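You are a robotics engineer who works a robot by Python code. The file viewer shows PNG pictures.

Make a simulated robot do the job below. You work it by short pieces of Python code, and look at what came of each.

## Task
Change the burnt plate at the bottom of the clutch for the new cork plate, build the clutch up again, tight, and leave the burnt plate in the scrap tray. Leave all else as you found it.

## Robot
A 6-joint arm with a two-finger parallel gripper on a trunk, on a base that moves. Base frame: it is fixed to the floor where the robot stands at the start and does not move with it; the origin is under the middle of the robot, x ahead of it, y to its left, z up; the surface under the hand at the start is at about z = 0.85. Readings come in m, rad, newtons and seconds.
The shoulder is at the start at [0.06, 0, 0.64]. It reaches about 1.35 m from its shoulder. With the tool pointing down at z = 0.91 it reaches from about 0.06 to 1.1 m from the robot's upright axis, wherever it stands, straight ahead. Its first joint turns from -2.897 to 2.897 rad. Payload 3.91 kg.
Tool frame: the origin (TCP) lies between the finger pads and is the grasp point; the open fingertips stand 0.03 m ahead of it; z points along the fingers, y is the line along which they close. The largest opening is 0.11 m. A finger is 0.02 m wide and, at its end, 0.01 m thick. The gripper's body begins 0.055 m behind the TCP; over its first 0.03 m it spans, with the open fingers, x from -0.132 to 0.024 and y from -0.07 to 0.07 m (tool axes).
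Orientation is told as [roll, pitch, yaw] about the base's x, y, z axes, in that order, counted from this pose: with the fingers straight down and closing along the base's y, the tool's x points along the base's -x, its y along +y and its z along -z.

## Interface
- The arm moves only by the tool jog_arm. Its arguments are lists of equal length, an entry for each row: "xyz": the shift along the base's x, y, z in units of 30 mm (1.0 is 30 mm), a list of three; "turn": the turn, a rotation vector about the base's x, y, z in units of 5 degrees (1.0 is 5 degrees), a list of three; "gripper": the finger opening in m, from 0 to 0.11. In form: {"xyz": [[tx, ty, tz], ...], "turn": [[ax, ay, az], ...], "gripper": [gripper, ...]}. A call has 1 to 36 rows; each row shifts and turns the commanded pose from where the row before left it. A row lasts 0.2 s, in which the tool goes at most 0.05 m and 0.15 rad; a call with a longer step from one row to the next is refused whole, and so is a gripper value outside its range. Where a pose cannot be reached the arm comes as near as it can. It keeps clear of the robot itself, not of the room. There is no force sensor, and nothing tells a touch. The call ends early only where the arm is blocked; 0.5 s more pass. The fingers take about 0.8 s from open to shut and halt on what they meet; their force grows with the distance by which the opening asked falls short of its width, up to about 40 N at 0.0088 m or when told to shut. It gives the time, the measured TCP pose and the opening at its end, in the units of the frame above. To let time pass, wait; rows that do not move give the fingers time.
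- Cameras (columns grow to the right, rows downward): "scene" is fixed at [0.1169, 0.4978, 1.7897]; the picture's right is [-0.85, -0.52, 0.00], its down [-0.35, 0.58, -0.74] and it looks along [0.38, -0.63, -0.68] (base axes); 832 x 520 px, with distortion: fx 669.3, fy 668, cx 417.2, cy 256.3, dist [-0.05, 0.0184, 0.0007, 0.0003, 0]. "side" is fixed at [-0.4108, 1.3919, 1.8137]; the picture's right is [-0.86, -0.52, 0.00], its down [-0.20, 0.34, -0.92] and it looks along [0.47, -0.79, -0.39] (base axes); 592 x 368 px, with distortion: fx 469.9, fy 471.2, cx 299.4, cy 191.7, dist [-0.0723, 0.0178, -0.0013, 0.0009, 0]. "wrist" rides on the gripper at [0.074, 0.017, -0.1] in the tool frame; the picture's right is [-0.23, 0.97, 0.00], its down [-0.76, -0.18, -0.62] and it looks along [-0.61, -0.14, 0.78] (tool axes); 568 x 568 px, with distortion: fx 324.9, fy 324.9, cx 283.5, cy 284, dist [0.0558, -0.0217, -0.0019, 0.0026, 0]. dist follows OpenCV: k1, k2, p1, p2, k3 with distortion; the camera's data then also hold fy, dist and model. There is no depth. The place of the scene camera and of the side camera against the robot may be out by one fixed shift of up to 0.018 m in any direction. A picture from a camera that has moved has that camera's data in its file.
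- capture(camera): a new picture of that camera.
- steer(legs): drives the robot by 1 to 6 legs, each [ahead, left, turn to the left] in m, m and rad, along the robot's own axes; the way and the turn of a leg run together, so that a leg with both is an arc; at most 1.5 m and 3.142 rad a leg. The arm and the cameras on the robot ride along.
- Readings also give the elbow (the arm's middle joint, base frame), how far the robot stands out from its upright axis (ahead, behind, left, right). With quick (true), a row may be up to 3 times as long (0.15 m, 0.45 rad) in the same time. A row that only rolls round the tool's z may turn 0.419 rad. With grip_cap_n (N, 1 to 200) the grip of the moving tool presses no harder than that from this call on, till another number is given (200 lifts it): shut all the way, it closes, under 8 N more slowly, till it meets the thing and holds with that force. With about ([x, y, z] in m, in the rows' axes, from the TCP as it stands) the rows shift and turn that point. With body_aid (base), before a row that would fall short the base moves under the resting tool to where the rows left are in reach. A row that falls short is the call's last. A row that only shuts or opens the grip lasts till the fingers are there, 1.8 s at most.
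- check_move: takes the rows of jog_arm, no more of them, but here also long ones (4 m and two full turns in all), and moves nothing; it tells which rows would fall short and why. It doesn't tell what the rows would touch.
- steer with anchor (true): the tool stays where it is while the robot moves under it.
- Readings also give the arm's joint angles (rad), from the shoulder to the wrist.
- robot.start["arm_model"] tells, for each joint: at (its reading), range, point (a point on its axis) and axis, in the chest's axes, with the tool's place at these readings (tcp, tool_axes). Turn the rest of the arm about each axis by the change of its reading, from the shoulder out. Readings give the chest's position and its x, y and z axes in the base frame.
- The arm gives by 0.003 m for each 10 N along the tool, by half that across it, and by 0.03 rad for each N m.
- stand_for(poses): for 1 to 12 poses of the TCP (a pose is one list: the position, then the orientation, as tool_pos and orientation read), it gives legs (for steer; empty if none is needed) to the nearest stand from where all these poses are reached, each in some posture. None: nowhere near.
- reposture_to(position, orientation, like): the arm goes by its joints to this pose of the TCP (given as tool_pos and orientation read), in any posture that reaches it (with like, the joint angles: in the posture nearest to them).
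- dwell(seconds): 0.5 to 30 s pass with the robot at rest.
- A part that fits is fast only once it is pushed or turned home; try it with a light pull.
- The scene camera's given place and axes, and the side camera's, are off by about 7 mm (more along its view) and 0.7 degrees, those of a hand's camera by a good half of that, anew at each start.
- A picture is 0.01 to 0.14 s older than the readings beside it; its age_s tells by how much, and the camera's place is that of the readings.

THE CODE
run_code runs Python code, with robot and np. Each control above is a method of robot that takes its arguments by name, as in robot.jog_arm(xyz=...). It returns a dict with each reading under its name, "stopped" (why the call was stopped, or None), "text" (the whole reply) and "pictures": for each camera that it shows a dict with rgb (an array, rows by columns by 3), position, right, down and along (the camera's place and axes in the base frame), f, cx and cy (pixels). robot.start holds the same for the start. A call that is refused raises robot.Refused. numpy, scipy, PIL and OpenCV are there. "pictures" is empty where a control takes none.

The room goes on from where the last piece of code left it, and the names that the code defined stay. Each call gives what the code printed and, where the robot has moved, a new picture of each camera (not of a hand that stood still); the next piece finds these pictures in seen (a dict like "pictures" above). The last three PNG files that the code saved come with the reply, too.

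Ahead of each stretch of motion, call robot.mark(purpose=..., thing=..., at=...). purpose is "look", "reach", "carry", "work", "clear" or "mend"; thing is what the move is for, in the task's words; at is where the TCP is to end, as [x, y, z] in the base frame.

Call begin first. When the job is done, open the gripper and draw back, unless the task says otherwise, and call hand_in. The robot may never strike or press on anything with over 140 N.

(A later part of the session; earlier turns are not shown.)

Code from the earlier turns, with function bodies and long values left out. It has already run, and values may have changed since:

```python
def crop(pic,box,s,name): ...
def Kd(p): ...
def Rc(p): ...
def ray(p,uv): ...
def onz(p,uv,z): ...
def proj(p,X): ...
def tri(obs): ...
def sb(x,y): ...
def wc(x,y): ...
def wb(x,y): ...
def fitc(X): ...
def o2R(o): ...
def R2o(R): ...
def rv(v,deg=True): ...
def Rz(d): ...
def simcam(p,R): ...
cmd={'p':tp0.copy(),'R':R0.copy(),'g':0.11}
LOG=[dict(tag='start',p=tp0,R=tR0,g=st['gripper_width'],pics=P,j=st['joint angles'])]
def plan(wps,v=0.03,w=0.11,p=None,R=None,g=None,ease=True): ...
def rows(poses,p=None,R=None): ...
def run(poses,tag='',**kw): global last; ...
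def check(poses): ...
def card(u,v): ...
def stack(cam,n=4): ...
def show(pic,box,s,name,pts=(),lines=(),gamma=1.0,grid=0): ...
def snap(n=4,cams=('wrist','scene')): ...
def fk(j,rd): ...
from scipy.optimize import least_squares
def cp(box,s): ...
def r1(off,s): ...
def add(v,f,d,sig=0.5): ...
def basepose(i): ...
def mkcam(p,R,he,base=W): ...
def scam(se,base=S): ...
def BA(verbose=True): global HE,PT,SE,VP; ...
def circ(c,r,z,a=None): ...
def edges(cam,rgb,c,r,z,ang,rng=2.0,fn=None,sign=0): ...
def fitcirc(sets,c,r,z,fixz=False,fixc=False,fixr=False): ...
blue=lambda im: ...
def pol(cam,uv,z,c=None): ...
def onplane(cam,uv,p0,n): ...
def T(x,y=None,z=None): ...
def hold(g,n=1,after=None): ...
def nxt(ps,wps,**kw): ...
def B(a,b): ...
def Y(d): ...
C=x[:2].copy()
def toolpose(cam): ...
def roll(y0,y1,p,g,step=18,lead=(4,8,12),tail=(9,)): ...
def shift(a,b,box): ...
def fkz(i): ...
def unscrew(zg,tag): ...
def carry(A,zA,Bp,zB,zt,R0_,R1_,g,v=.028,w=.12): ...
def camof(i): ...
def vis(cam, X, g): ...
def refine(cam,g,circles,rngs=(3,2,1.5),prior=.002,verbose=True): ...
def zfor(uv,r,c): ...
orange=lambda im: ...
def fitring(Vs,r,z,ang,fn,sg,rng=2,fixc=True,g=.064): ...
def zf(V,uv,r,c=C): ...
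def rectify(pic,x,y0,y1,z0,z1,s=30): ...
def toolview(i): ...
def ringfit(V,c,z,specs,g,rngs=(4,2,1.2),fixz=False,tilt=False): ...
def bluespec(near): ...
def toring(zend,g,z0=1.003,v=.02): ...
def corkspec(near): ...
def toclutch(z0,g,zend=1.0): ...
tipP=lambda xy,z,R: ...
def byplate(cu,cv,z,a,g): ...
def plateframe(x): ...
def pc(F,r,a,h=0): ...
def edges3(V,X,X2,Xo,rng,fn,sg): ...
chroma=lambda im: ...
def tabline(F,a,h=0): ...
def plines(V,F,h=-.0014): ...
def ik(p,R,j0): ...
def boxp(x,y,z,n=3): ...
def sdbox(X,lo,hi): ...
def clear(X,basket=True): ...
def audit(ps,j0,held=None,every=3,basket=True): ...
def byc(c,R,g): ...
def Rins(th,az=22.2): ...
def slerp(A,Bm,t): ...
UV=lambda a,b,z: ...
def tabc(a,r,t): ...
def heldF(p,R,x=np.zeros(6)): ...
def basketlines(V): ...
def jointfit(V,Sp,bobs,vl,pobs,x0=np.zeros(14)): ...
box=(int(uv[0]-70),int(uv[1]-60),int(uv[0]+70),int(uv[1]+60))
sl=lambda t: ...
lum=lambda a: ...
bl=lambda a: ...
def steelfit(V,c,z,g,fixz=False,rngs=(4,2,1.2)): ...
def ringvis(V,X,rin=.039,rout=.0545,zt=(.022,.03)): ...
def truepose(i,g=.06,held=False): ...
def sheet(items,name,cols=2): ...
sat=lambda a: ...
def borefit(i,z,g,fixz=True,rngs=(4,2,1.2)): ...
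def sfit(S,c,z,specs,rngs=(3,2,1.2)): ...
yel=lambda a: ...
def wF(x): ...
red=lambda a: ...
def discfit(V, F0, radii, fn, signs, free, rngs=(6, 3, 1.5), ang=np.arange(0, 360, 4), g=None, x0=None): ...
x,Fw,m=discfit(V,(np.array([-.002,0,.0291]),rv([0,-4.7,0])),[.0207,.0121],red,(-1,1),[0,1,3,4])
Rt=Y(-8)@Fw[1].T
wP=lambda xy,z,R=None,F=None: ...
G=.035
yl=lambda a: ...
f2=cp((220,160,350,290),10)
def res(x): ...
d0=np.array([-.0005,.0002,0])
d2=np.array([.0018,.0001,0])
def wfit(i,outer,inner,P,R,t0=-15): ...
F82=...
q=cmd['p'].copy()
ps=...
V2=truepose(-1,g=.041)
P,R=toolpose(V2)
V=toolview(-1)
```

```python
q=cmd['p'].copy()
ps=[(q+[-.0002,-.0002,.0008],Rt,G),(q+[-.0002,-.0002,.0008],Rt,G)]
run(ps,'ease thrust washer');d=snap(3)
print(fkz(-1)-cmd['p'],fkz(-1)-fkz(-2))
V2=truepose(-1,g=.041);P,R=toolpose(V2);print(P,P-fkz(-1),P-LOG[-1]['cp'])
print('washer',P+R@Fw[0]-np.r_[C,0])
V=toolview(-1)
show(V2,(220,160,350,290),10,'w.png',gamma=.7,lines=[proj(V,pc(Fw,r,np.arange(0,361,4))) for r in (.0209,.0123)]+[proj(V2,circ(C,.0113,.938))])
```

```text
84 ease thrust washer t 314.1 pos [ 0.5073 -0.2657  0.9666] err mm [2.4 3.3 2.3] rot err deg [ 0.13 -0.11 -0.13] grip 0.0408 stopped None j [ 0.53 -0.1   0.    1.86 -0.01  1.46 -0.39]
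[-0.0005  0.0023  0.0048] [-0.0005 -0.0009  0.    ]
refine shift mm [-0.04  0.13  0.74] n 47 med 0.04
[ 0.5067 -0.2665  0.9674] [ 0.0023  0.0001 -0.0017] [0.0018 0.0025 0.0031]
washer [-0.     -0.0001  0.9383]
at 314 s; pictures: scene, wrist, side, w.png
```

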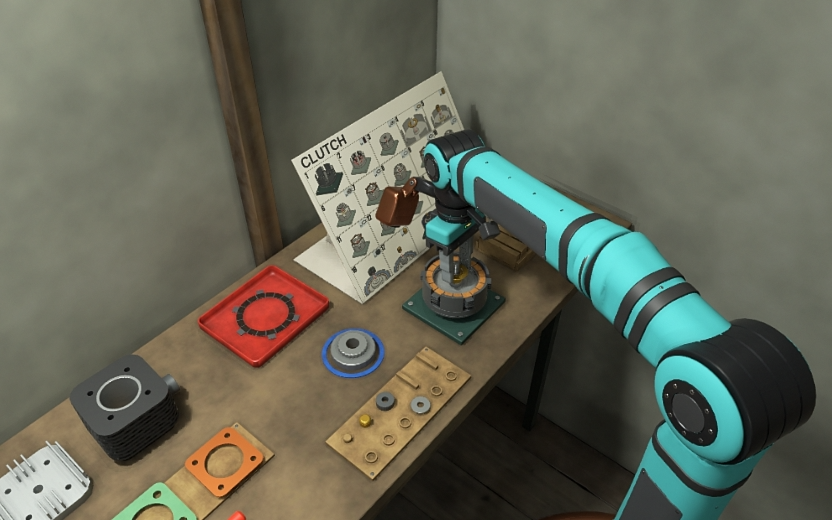

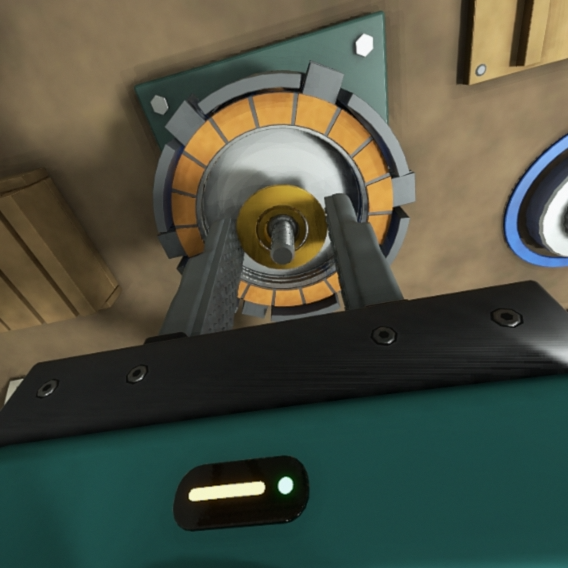

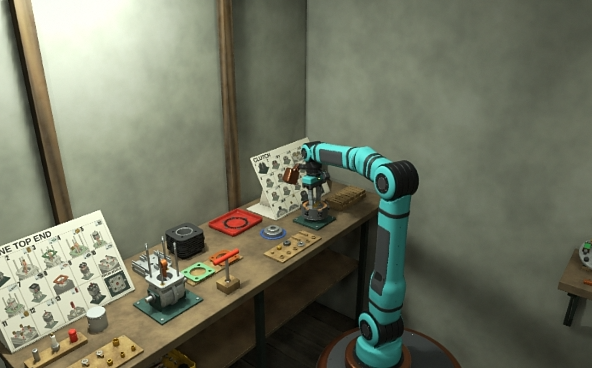

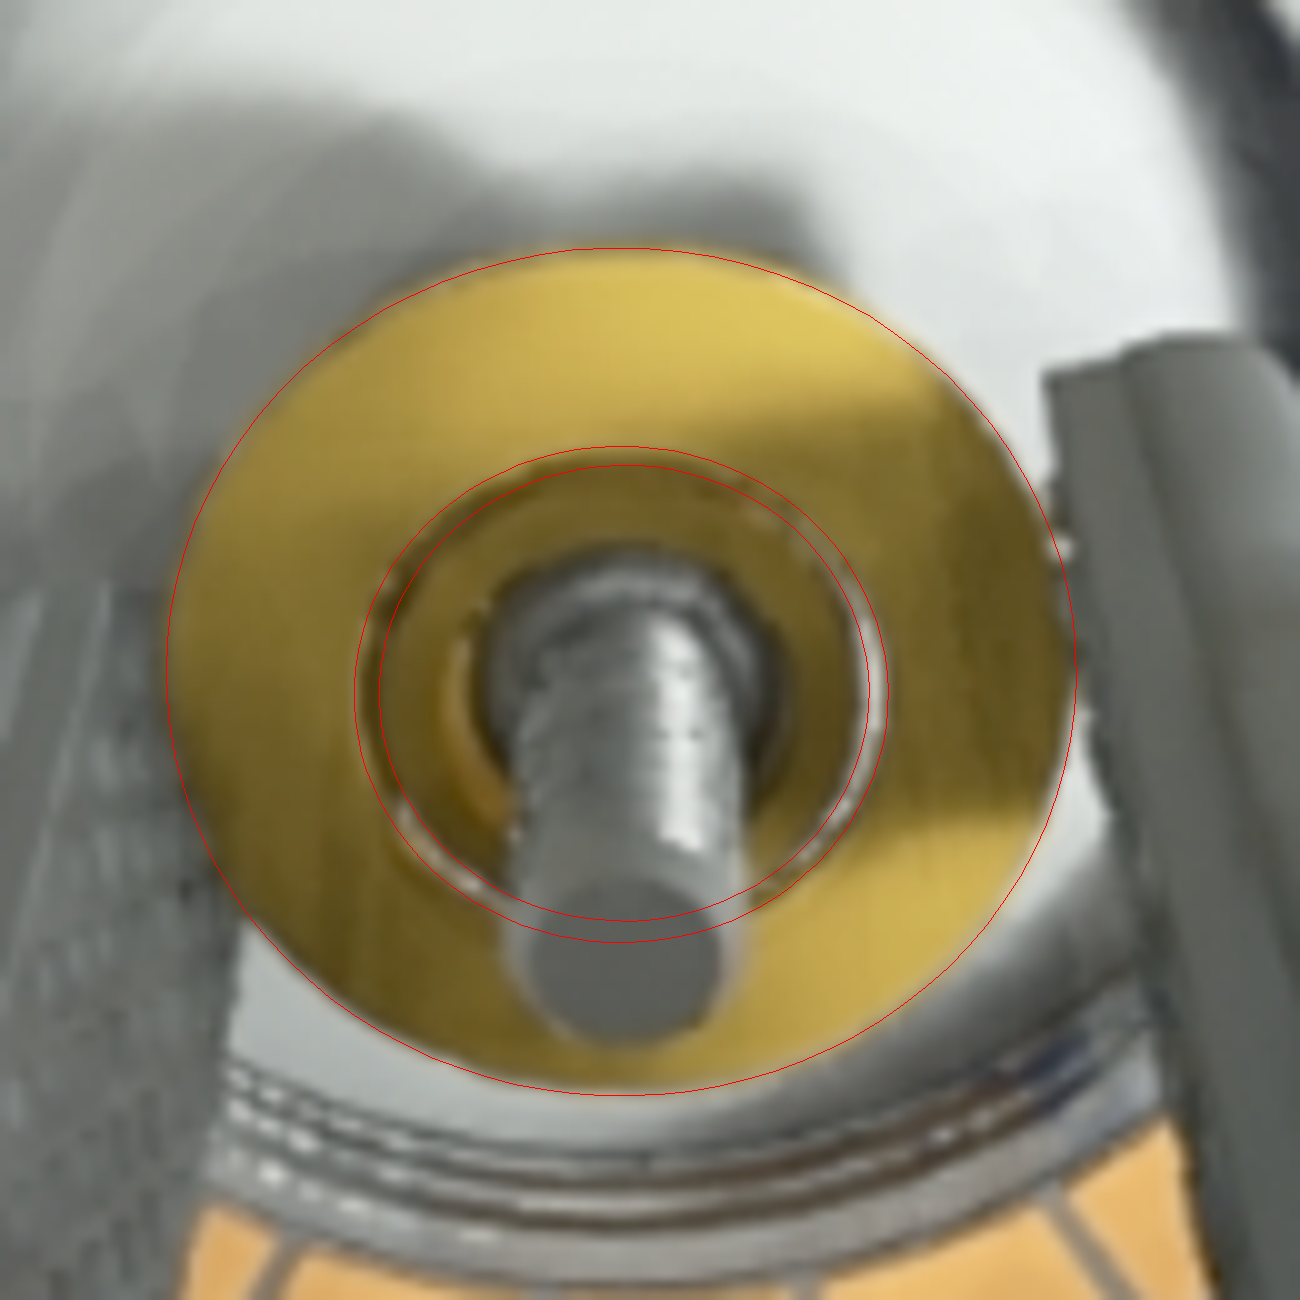

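```python
robot.mark(purpose='carry',thing='brass thrust washer',at=list(wP(C,.913)))
q=cmd['p'].copy()
ps=[(q+[.0001,0,-z],Rt,G) for z in (.001,.002,.0035,.005)]
run(ps,'thrust washer entering');d=snap(3)
print(fkz(-1)-cmd['p'],fkz(-1)-fkz(-2))
V2=truepose(-1,g=.041);P,R=toolpose(V2);print(P,P-fkz(-1),P-LOG[-1]['cp'])
print('washer',P+R@Fw[0]-np.r_[C,0])
V=toolview(-1)
show(V2,(220,160,350,290),10,'w.png',gamma=.7,lines=[proj(V,pc(Fw,r,np.arange(0,361,4))) for r in (.0209,.0123)]+[proj(V2,circ(C,.0113,.938))])
```

```text
85 thrust washer entering t 315.4 pos [ 0.5072 -0.2673  0.9618] err mm [2.2 1.7 2.5] rot err deg [ 0.13 -0.11 -0.01] grip 0.0408 stopped None j [ 0.53 -0.09  0.    1.87 -0.01  1.45 -0.39]
[-0.0002  0.0021  0.0049] [ 0.0004 -0.0002 -0.0049]
refine shift mm [0.75 0.68 0.99] n 48 med 0.04
[ 0.5076 -0.2662  0.9627] [ 0.0028  0.0006 -0.0016] [0.0026 0.0027 0.0033]
washer [0.0009 0.0001 0.9335]
at 315 s; pictures: scene, wrist, side, w.png
```

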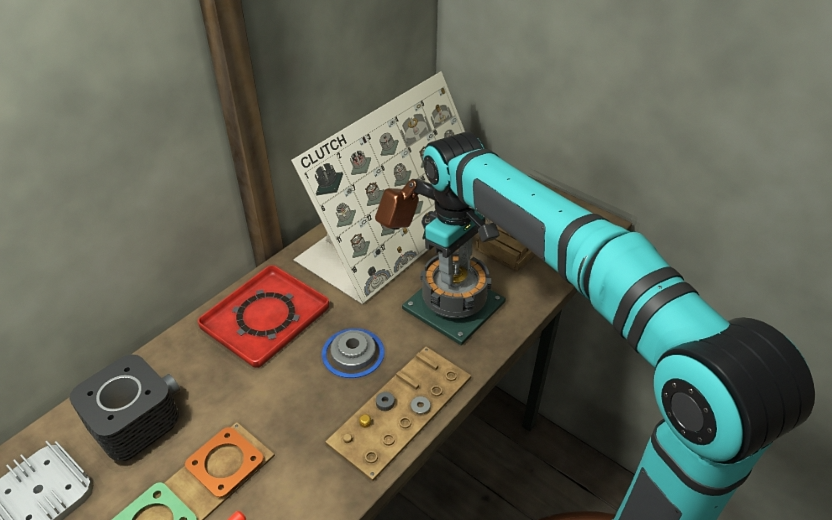

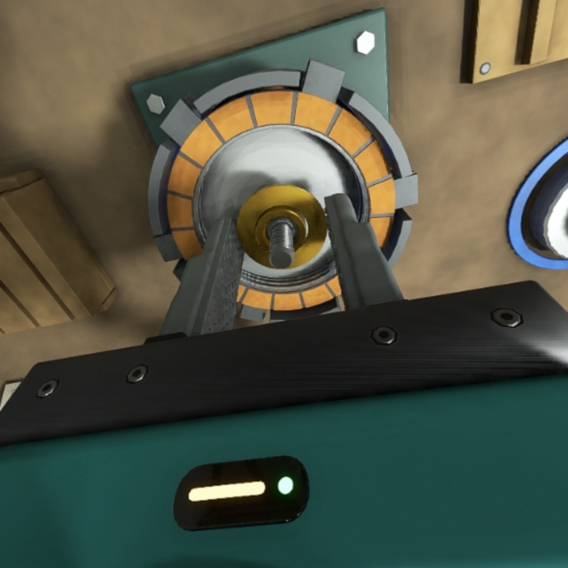

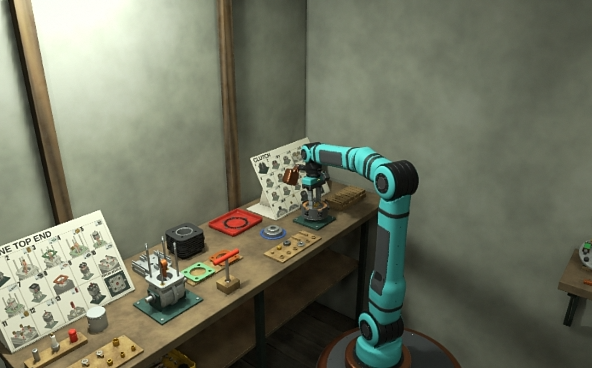

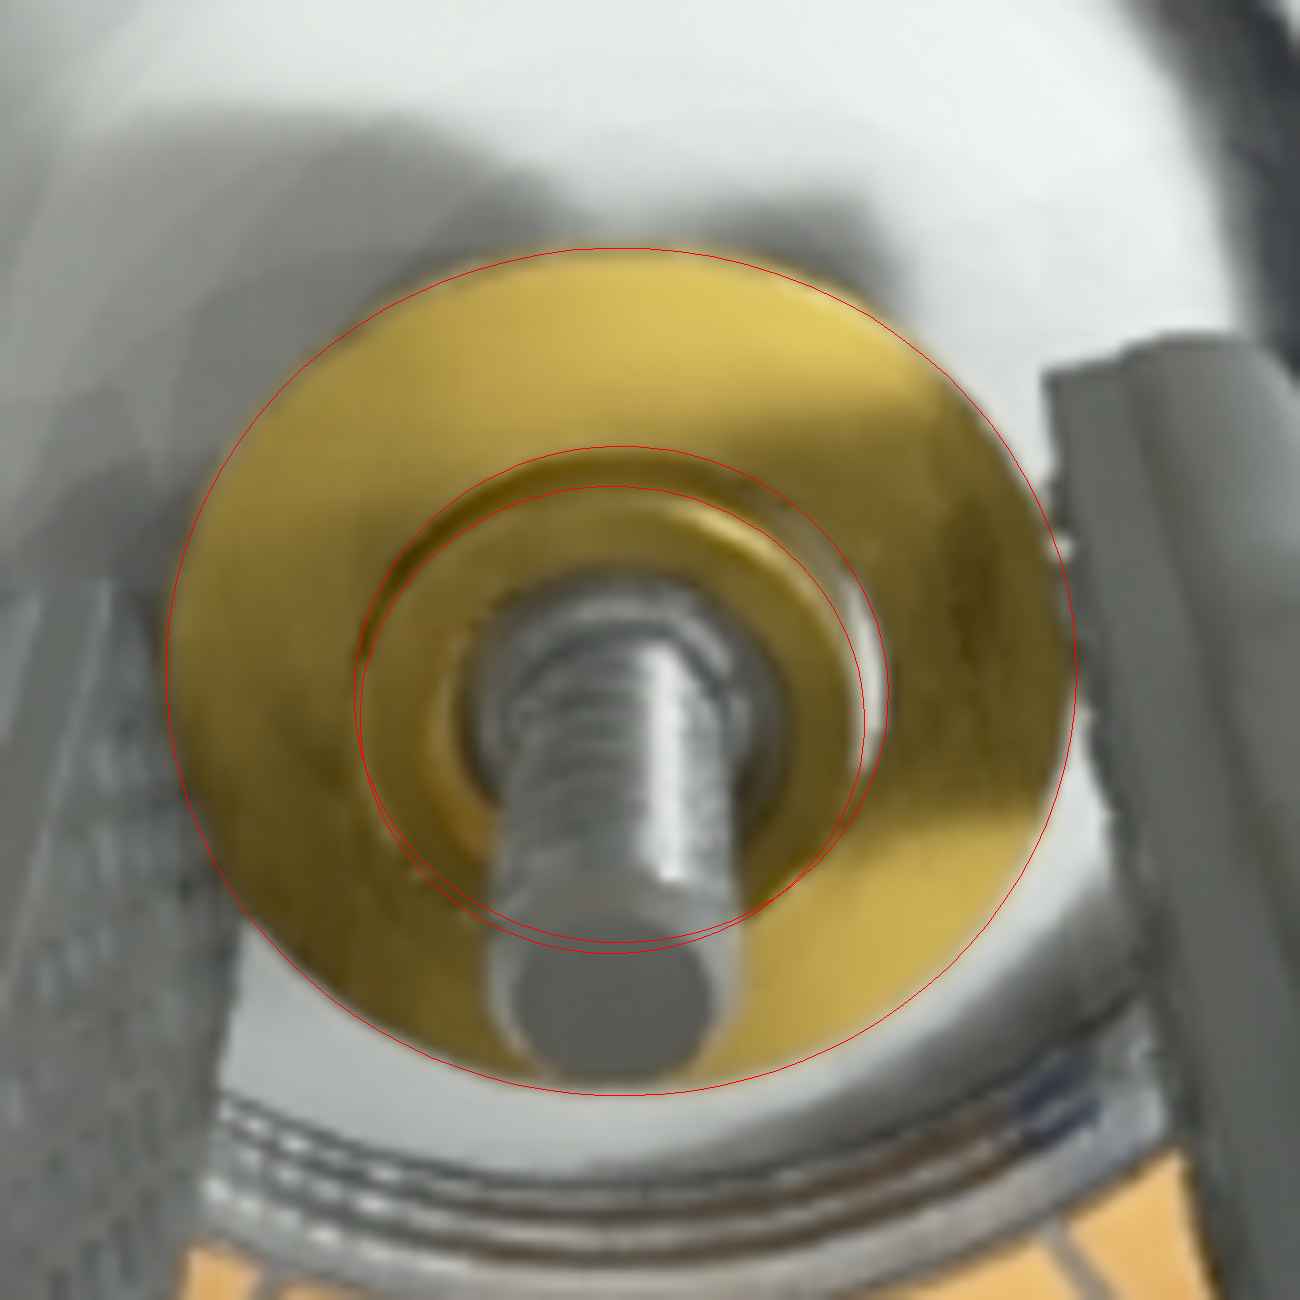

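```python
q=cmd['p'].copy()
ps=plan([(q+[-.0004,0,-.004],Rt,G),(q+[-.0005,0,-.0193],Rt,G)],v=.004)
run(ps,'thrust washer down');print(fkz(-1)-cmd['p']);snap(1,('wrist',))
if (fkz(-1)-cmd['p'])[2]<.0062:
    robot.mark(purpose='clear',thing='brass thrust washer',at=list(T(C,1.0)))
    run(hold(.048,1),'release thrust washer')
d=snap(3)
sheet([show(toolview(i),(170,120,400,330),3.5,None,gamma=.8) for i in (-2,-1)],'w.png')
show(d['scene'],box,7,'s.png',gamma=.8)
```

```text
86 thrust washer down t 316.9 pos [ 0.5067 -0.266   0.9475] err mm [2.2 3.  7.5] rot err deg [ 0.24 -0.12 -0.14] grip 0.041 stopped None j [ 0.54 -0.09  0.    1.9  -0.01  1.42 -0.39]
[-0.0006  0.0017  0.0085]
at 317 s; pictures: scene, wrist, side, w.png, s.png
```

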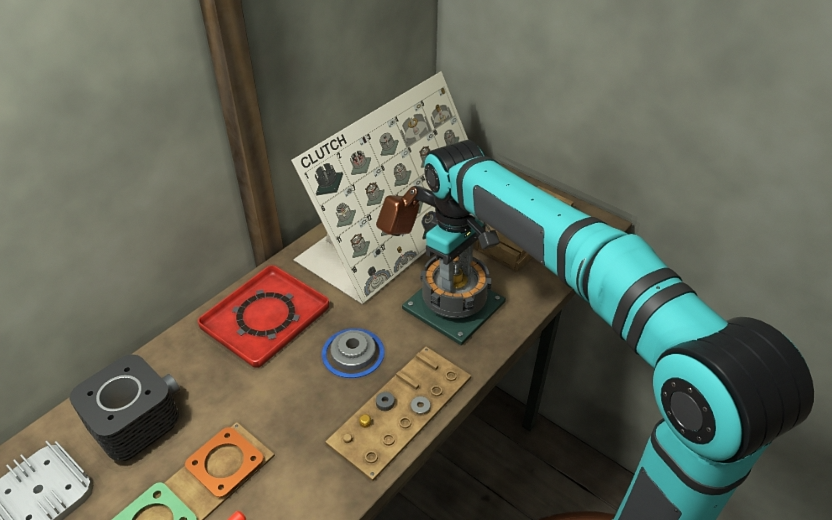

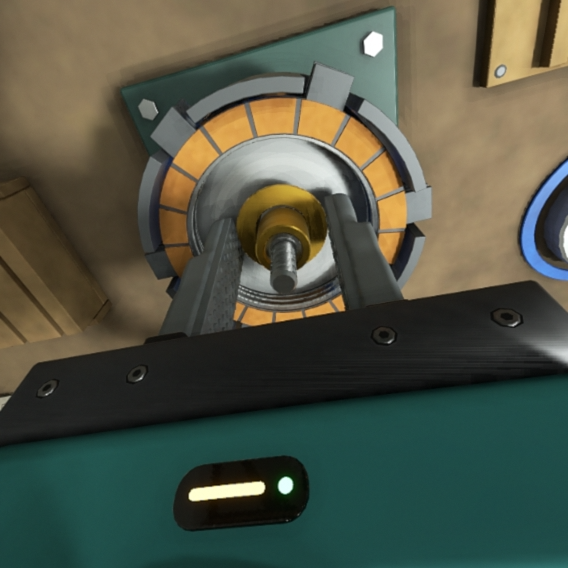

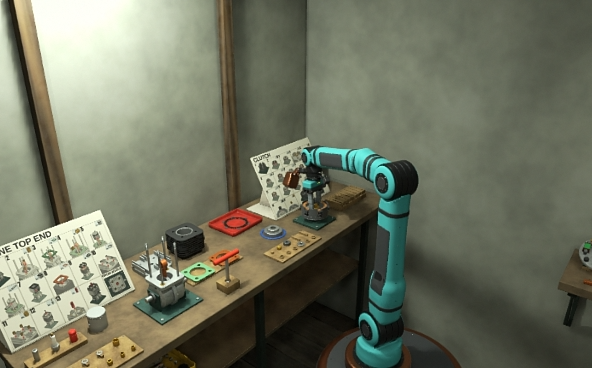

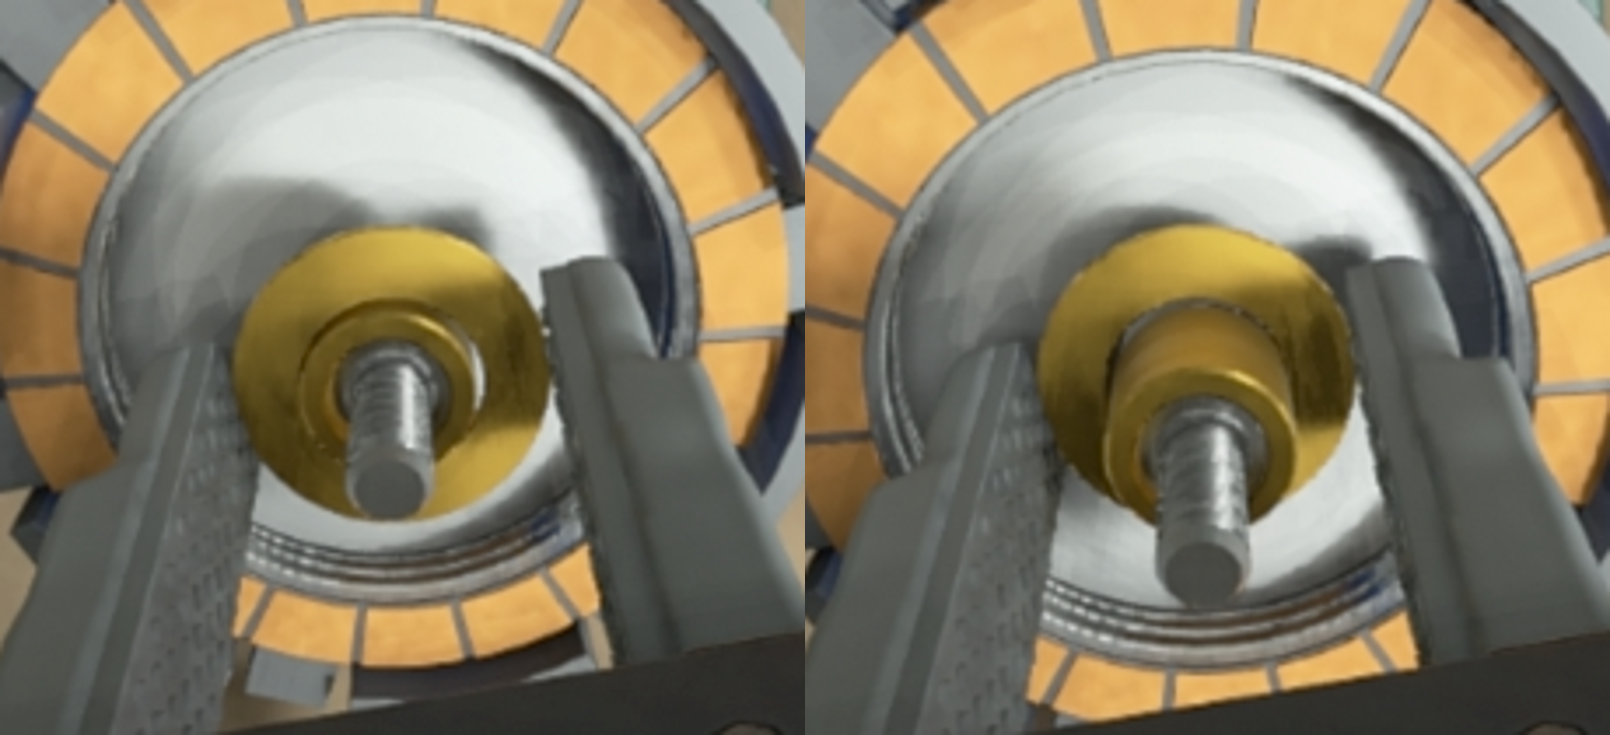

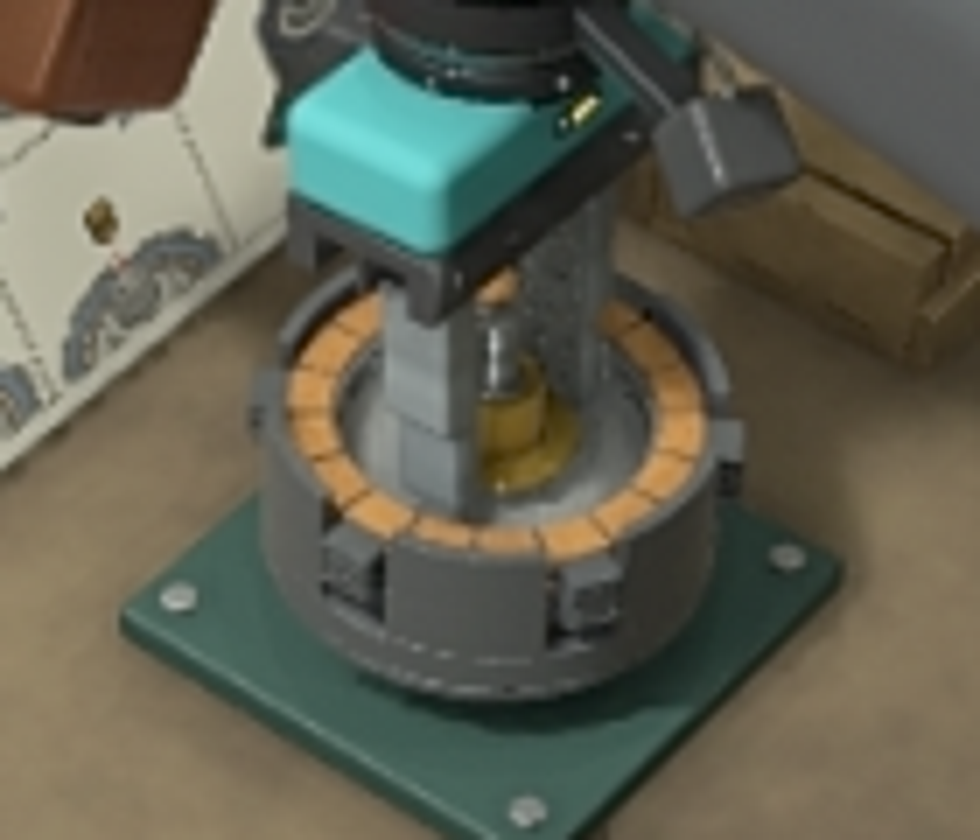

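```python
V2=truepose(86,g=.041);P,R=toolpose(V2);print(P,P-fkz(86),P-LOG[86]['cp'])
print('washer',P+R@Fw[0]-np.r_[C,0])
V=toolview(86)
a=show(V2,(220,160,350,290),6.5,None,gamma=.7,lines=[proj(V,pc(Fw,r,np.arange(0,361,4))) for r in (.0209,.0123)]+[proj(V2,circ(C,.0113,.938))])
a2=show(V2,(220,160,350,290),6.5,None,gamma=.7)
V3=truepose(64);b=show(V3,(220,180,350,310),6.5,None,gamma=.7,lines=[proj(V3,circ(C,.0113,z,np.arange(90,271,5))) for z in (.9101,.917)])
b2=show(V3,(220,180,350,310),6.5,None,gamma=.7)
sheet([a,a2,b,b2],'w.png')
sheet([show(LOG[i]['pics']['scene'],(440,255,472,295),20,None,gamma=.8) for i in (55,58,86)],'s.png',3)
```

```text
refine shift mm [-0.12  0.23  3.14] n 49 med 0.03
[ 0.5062 -0.2666  0.9478] [ 0.0023  0.0007 -0.0007] [0.0017 0.0024 0.0078]
washer [-0.0005 -0.0002  0.9187]
refine shift mm [-0.   -0.07  0.63] n 42 med 0.03
at 317 s; pictures: w.png, s.png
```

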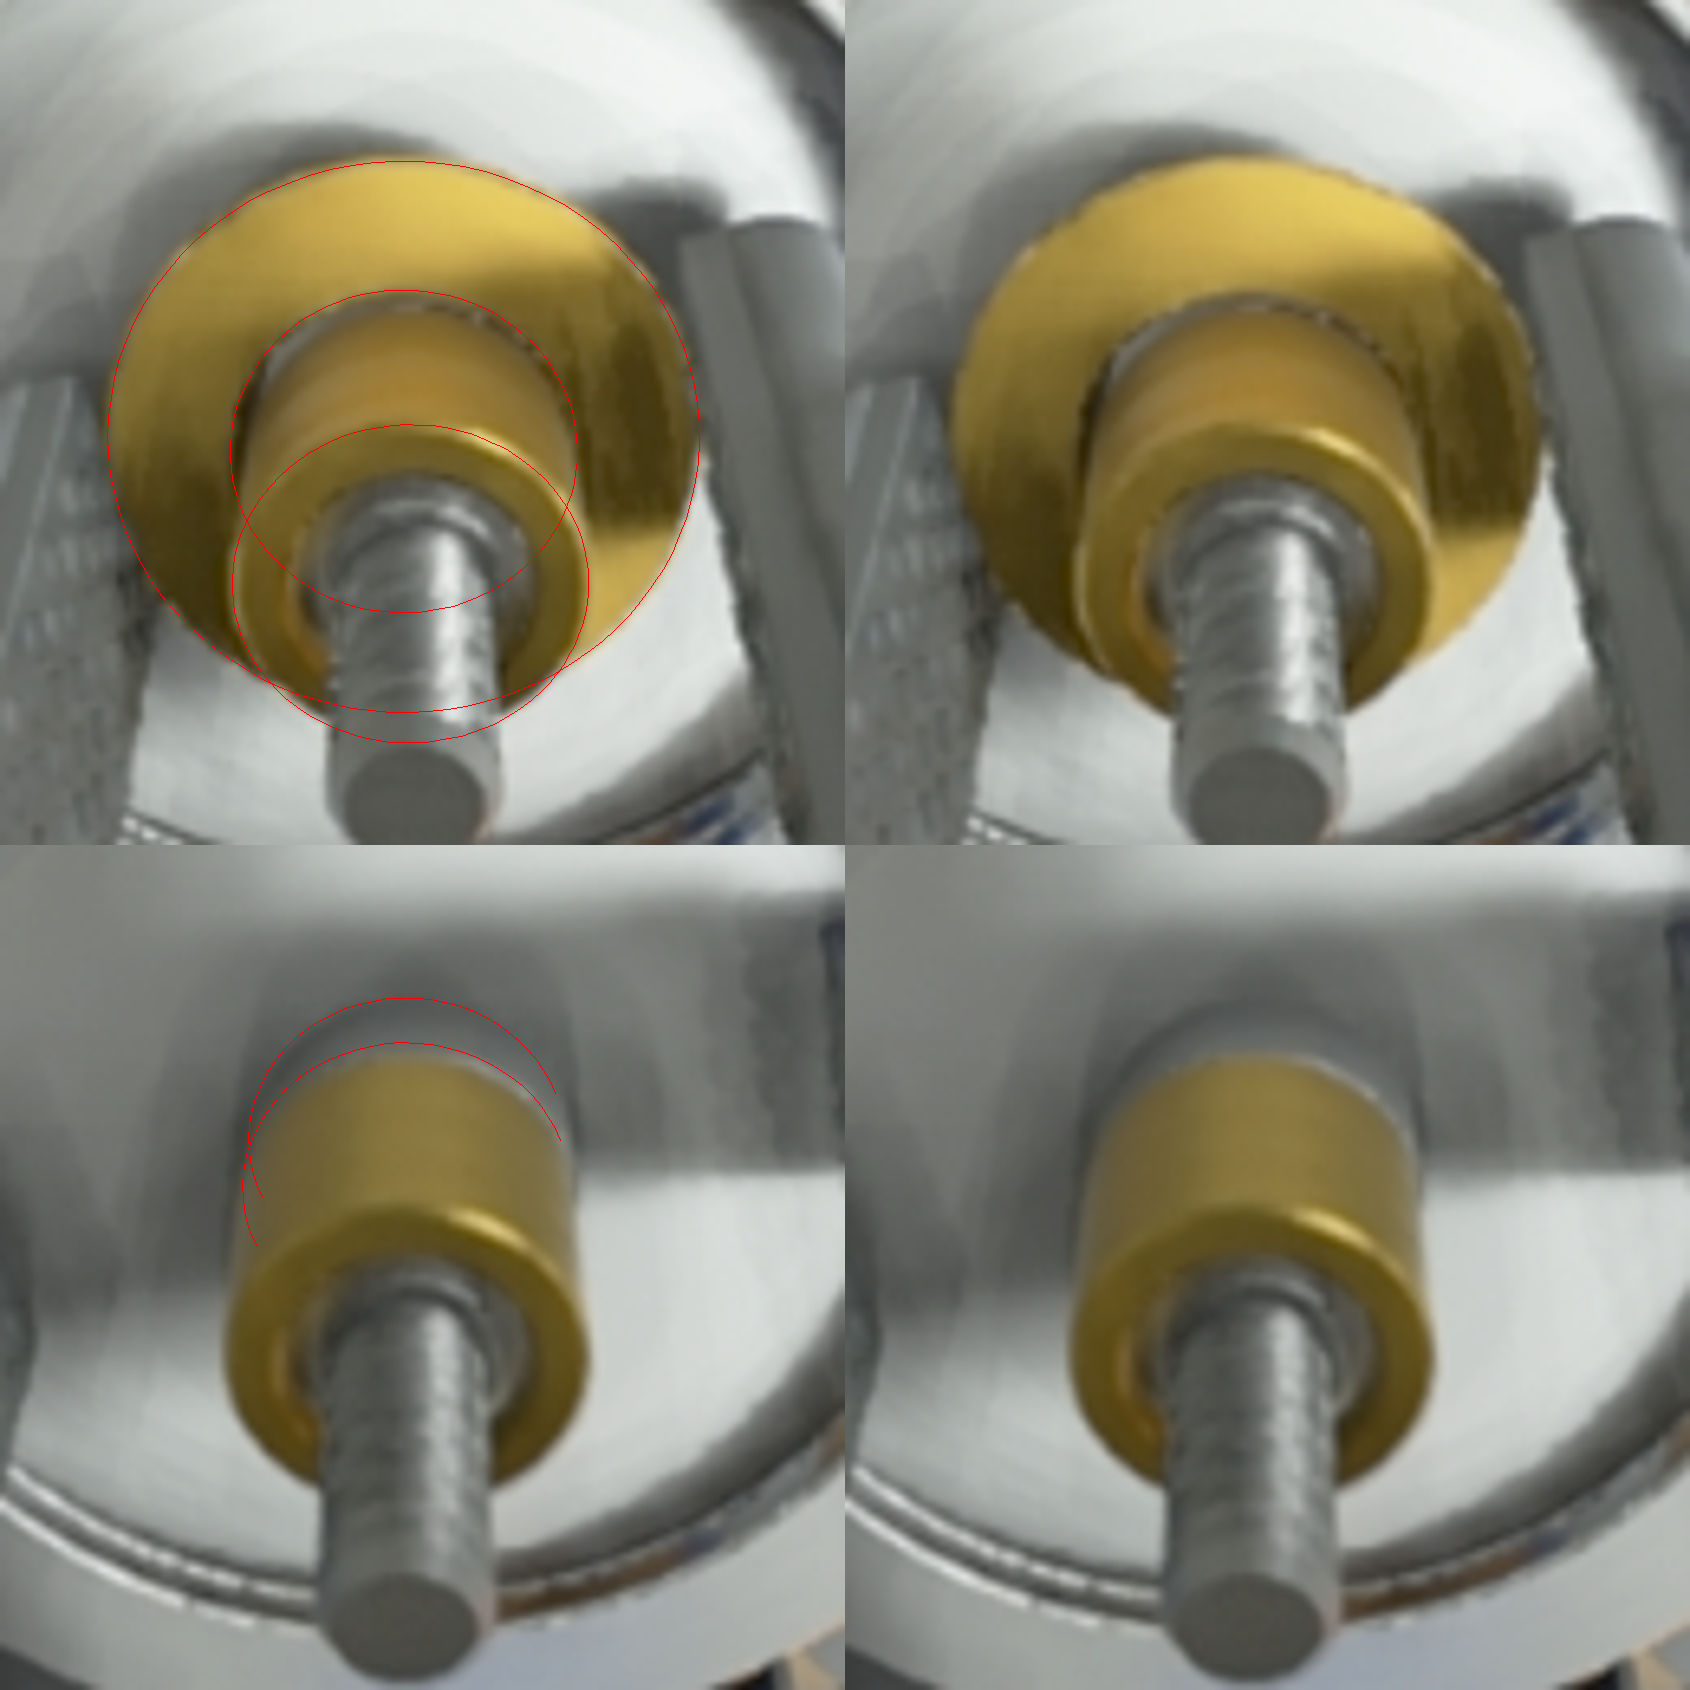

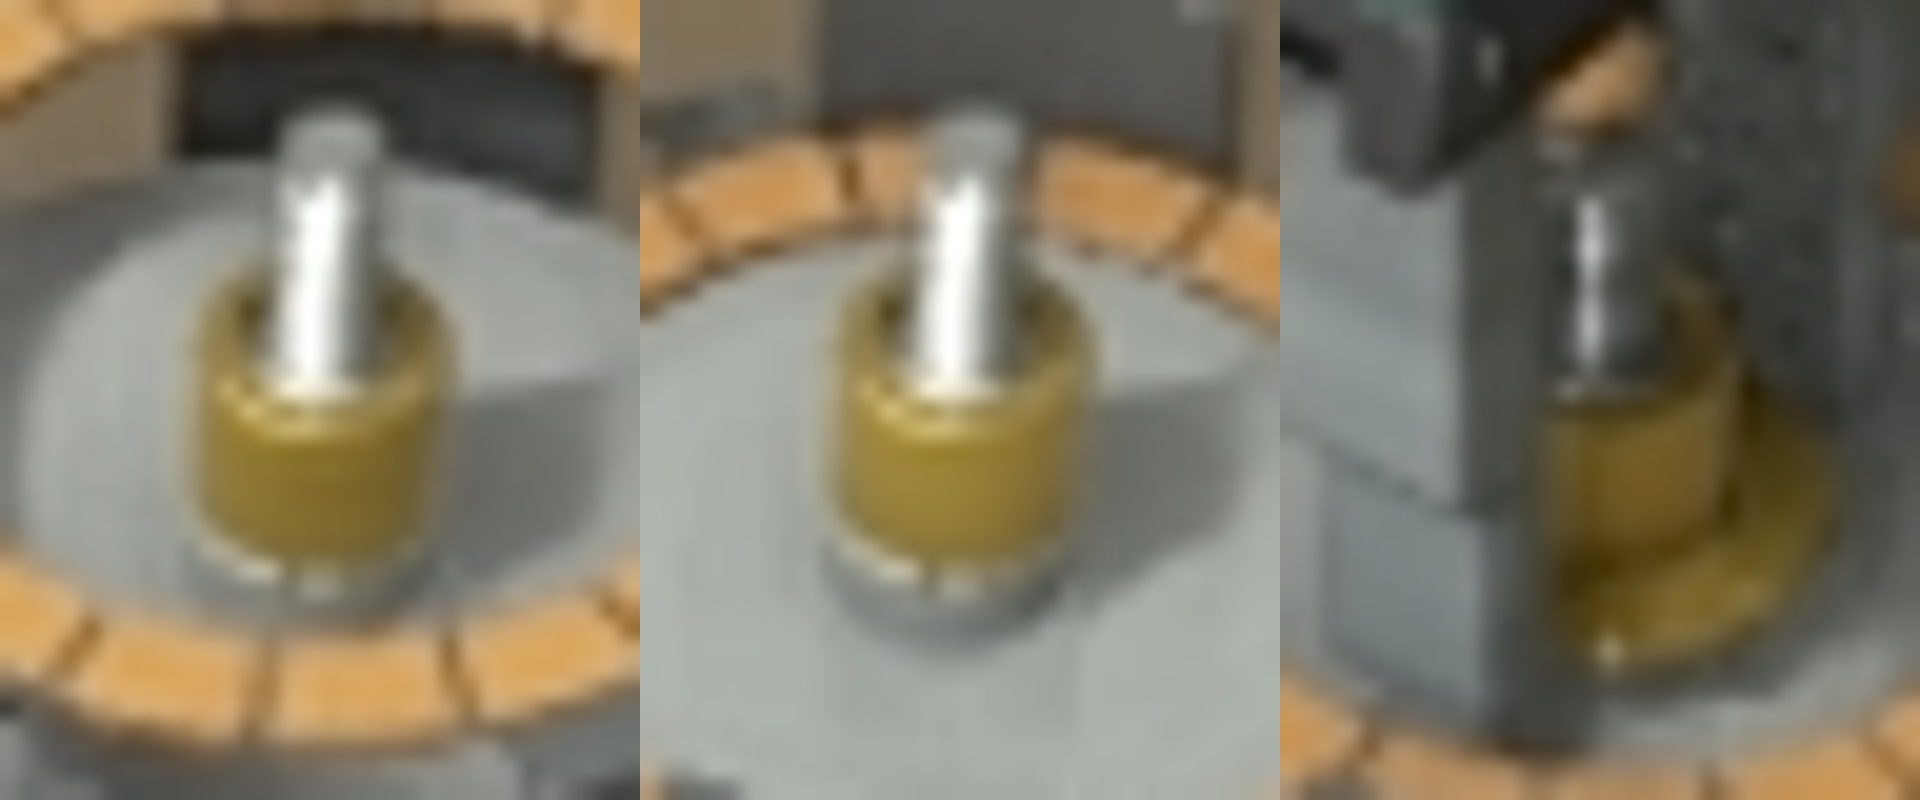

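```python
q=cmd['p'].copy()
s_=np.array([.0005,.0004,0])
ps=[(q+[0,0,.0025],Rt,G),(q+[0,0,.0048]+s_*.5,Rt,G),(q+[0,0,.0048]+s_,Rt,G),(q+[0,0,.0038]+s_,Rt,G),(q+[0,0,.0025]+s_,Rt,G),(q+[0,0,.001]+s_,Rt,G)]
run(ps,'thrust washer past collar');d=snap(3)
print(fkz(-1)-cmd['p'],fkz(-1)-fkz(-2))
V2=truepose(-1,g=.041);P,R=toolpose(V2);print(P,P-fkz(-1),P-LOG[-1]['cp'])
print('washer',P+R@Fw[0]-np.r_[C,0])
V=toolview(-1)
show(V2,(220,160,350,290),10,'w.png',gamma=.7,lines=[proj(V,pc(Fw,r,np.arange(0,361,4))) for r in (.0209,.0123)]+[proj(V2,circ(C,.0113,.938))])
```

```text
87 thrust washer past collar t 318.5 pos [ 0.5065 -0.2663  0.945 ] err mm [1.5 2.3 4. ] rot err deg [ 0.12 -0.16  0.05] grip 0.0409 stopped None j [ 0.53 -0.09  0.    1.9  -0.01  1.42 -0.39]
[-0.0005  0.0021  0.0053] [ 0.0006  0.0009 -0.0022]
refine shift mm [ 0.33 -0.05  1.12] n 48 med 0.03
[ 0.5066 -0.266   0.9454] [ 0.0021  0.0004 -0.0008] [0.0016 0.0026 0.0044]
washer [-0.0001  0.0003  0.9163]
at 318 s; pictures: scene, wrist, side, w.png
```

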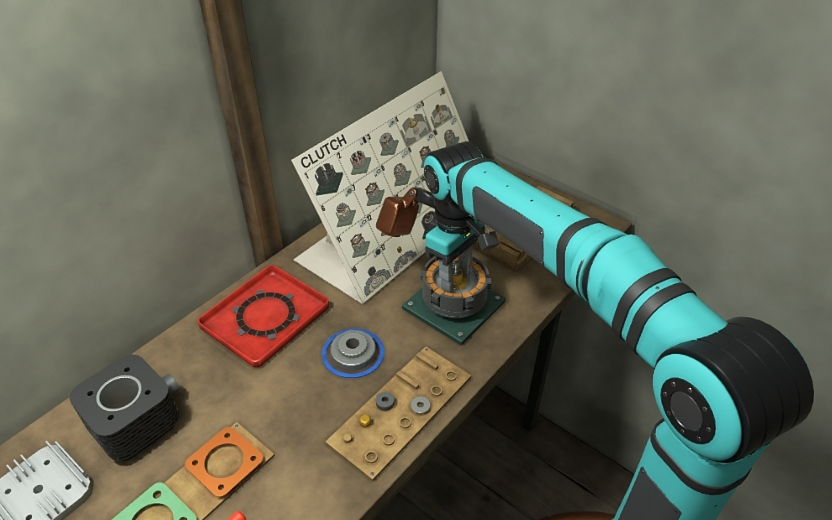

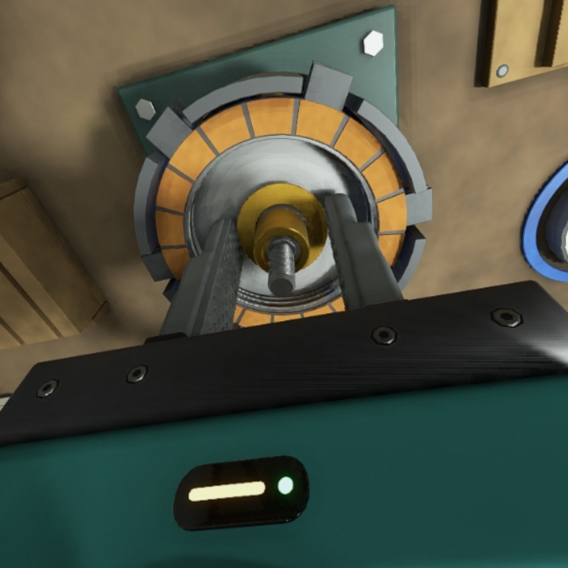

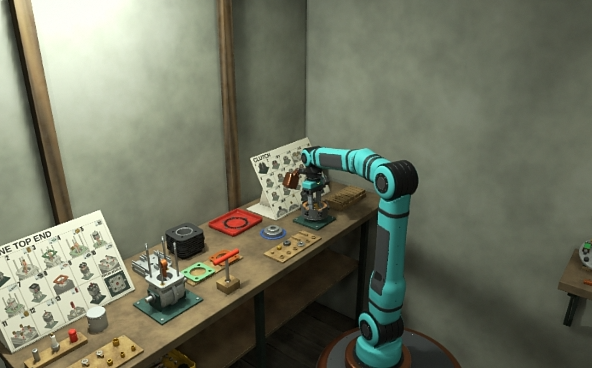

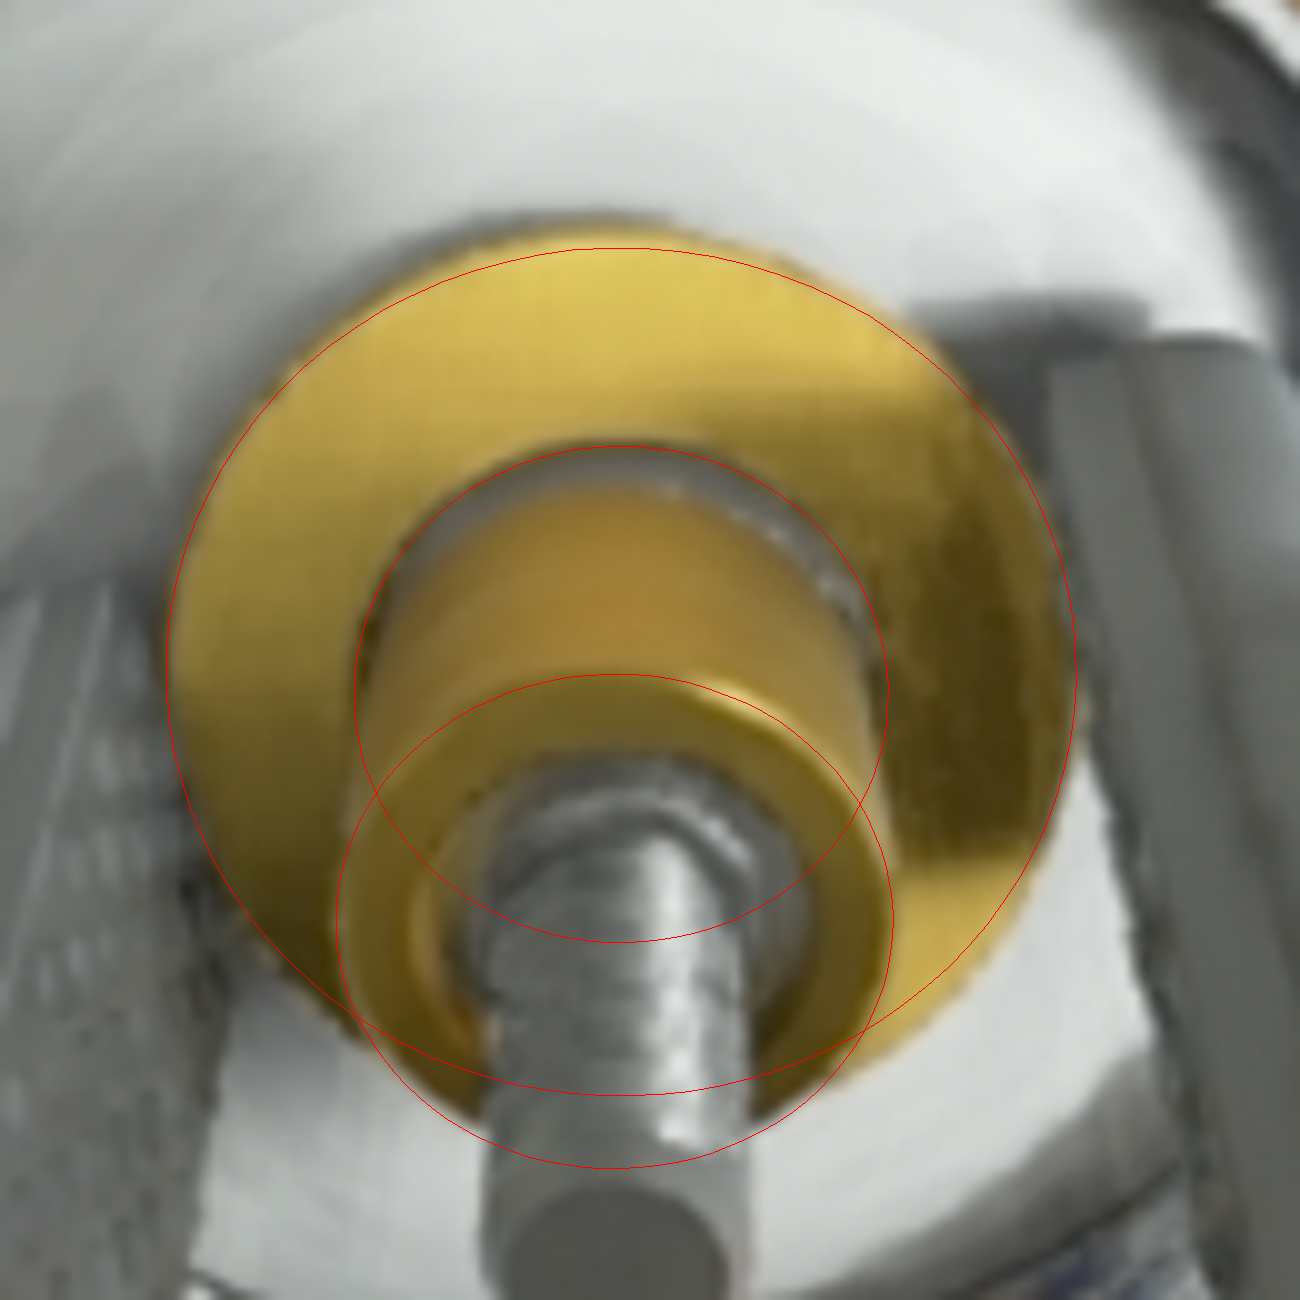

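```python
q=cmd['p'].copy()
ps=[(q+[.0005,0,.0004],Rt,G),(q+[.001,0,.0004],Rt,G),(q+[.001,0,-.0004],Rt,G),(q+[.0009,0,-.0014],Rt,G),(q+[.0008,0,-.0024],Rt,G)]
run(ps,'thrust washer seated');d=snap(3)
print(fkz(-1)-cmd['p'],fkz(-1)-fkz(-2))
V2=truepose(-1,g=.041);P,R=toolpose(V2);print(P,P-fkz(-1),P-LOG[-1]['cp'])
print('washer',P+R@Fw[0]-np.r_[C,0])
V=toolview(-1)
show(V2,(220,160,350,290),10,'w.png',gamma=.7,lines=[proj(V,pc(Fw,r,np.arange(0,361,4))) for r in (.0209,.0123)]+[proj(V2,circ(C,.0113,.938))])
```

```text
88 thrust washer seated t 319.7 pos [ 0.5083 -0.2658  0.9417] err mm [2.5 2.8 3.1] rot err deg [ 0.21  0.06 -0.07] grip 0.0409 stopped None j [ 0.53 -0.09  0.    1.9  -0.01  1.41 -0.39]
[-0.0006  0.0027  0.005 ] [ 0.0007  0.0005 -0.0027]
refine shift mm [0.15 0.37 1.69] n 49 med 0.03
[ 0.5075 -0.2659  0.9429] [ 0.0023 -0.     -0.0007] [0.0017 0.0027 0.0043]
washer [0.0008 0.0004 0.9138]
at 320 s; pictures: scene, wrist, side, w.png
```

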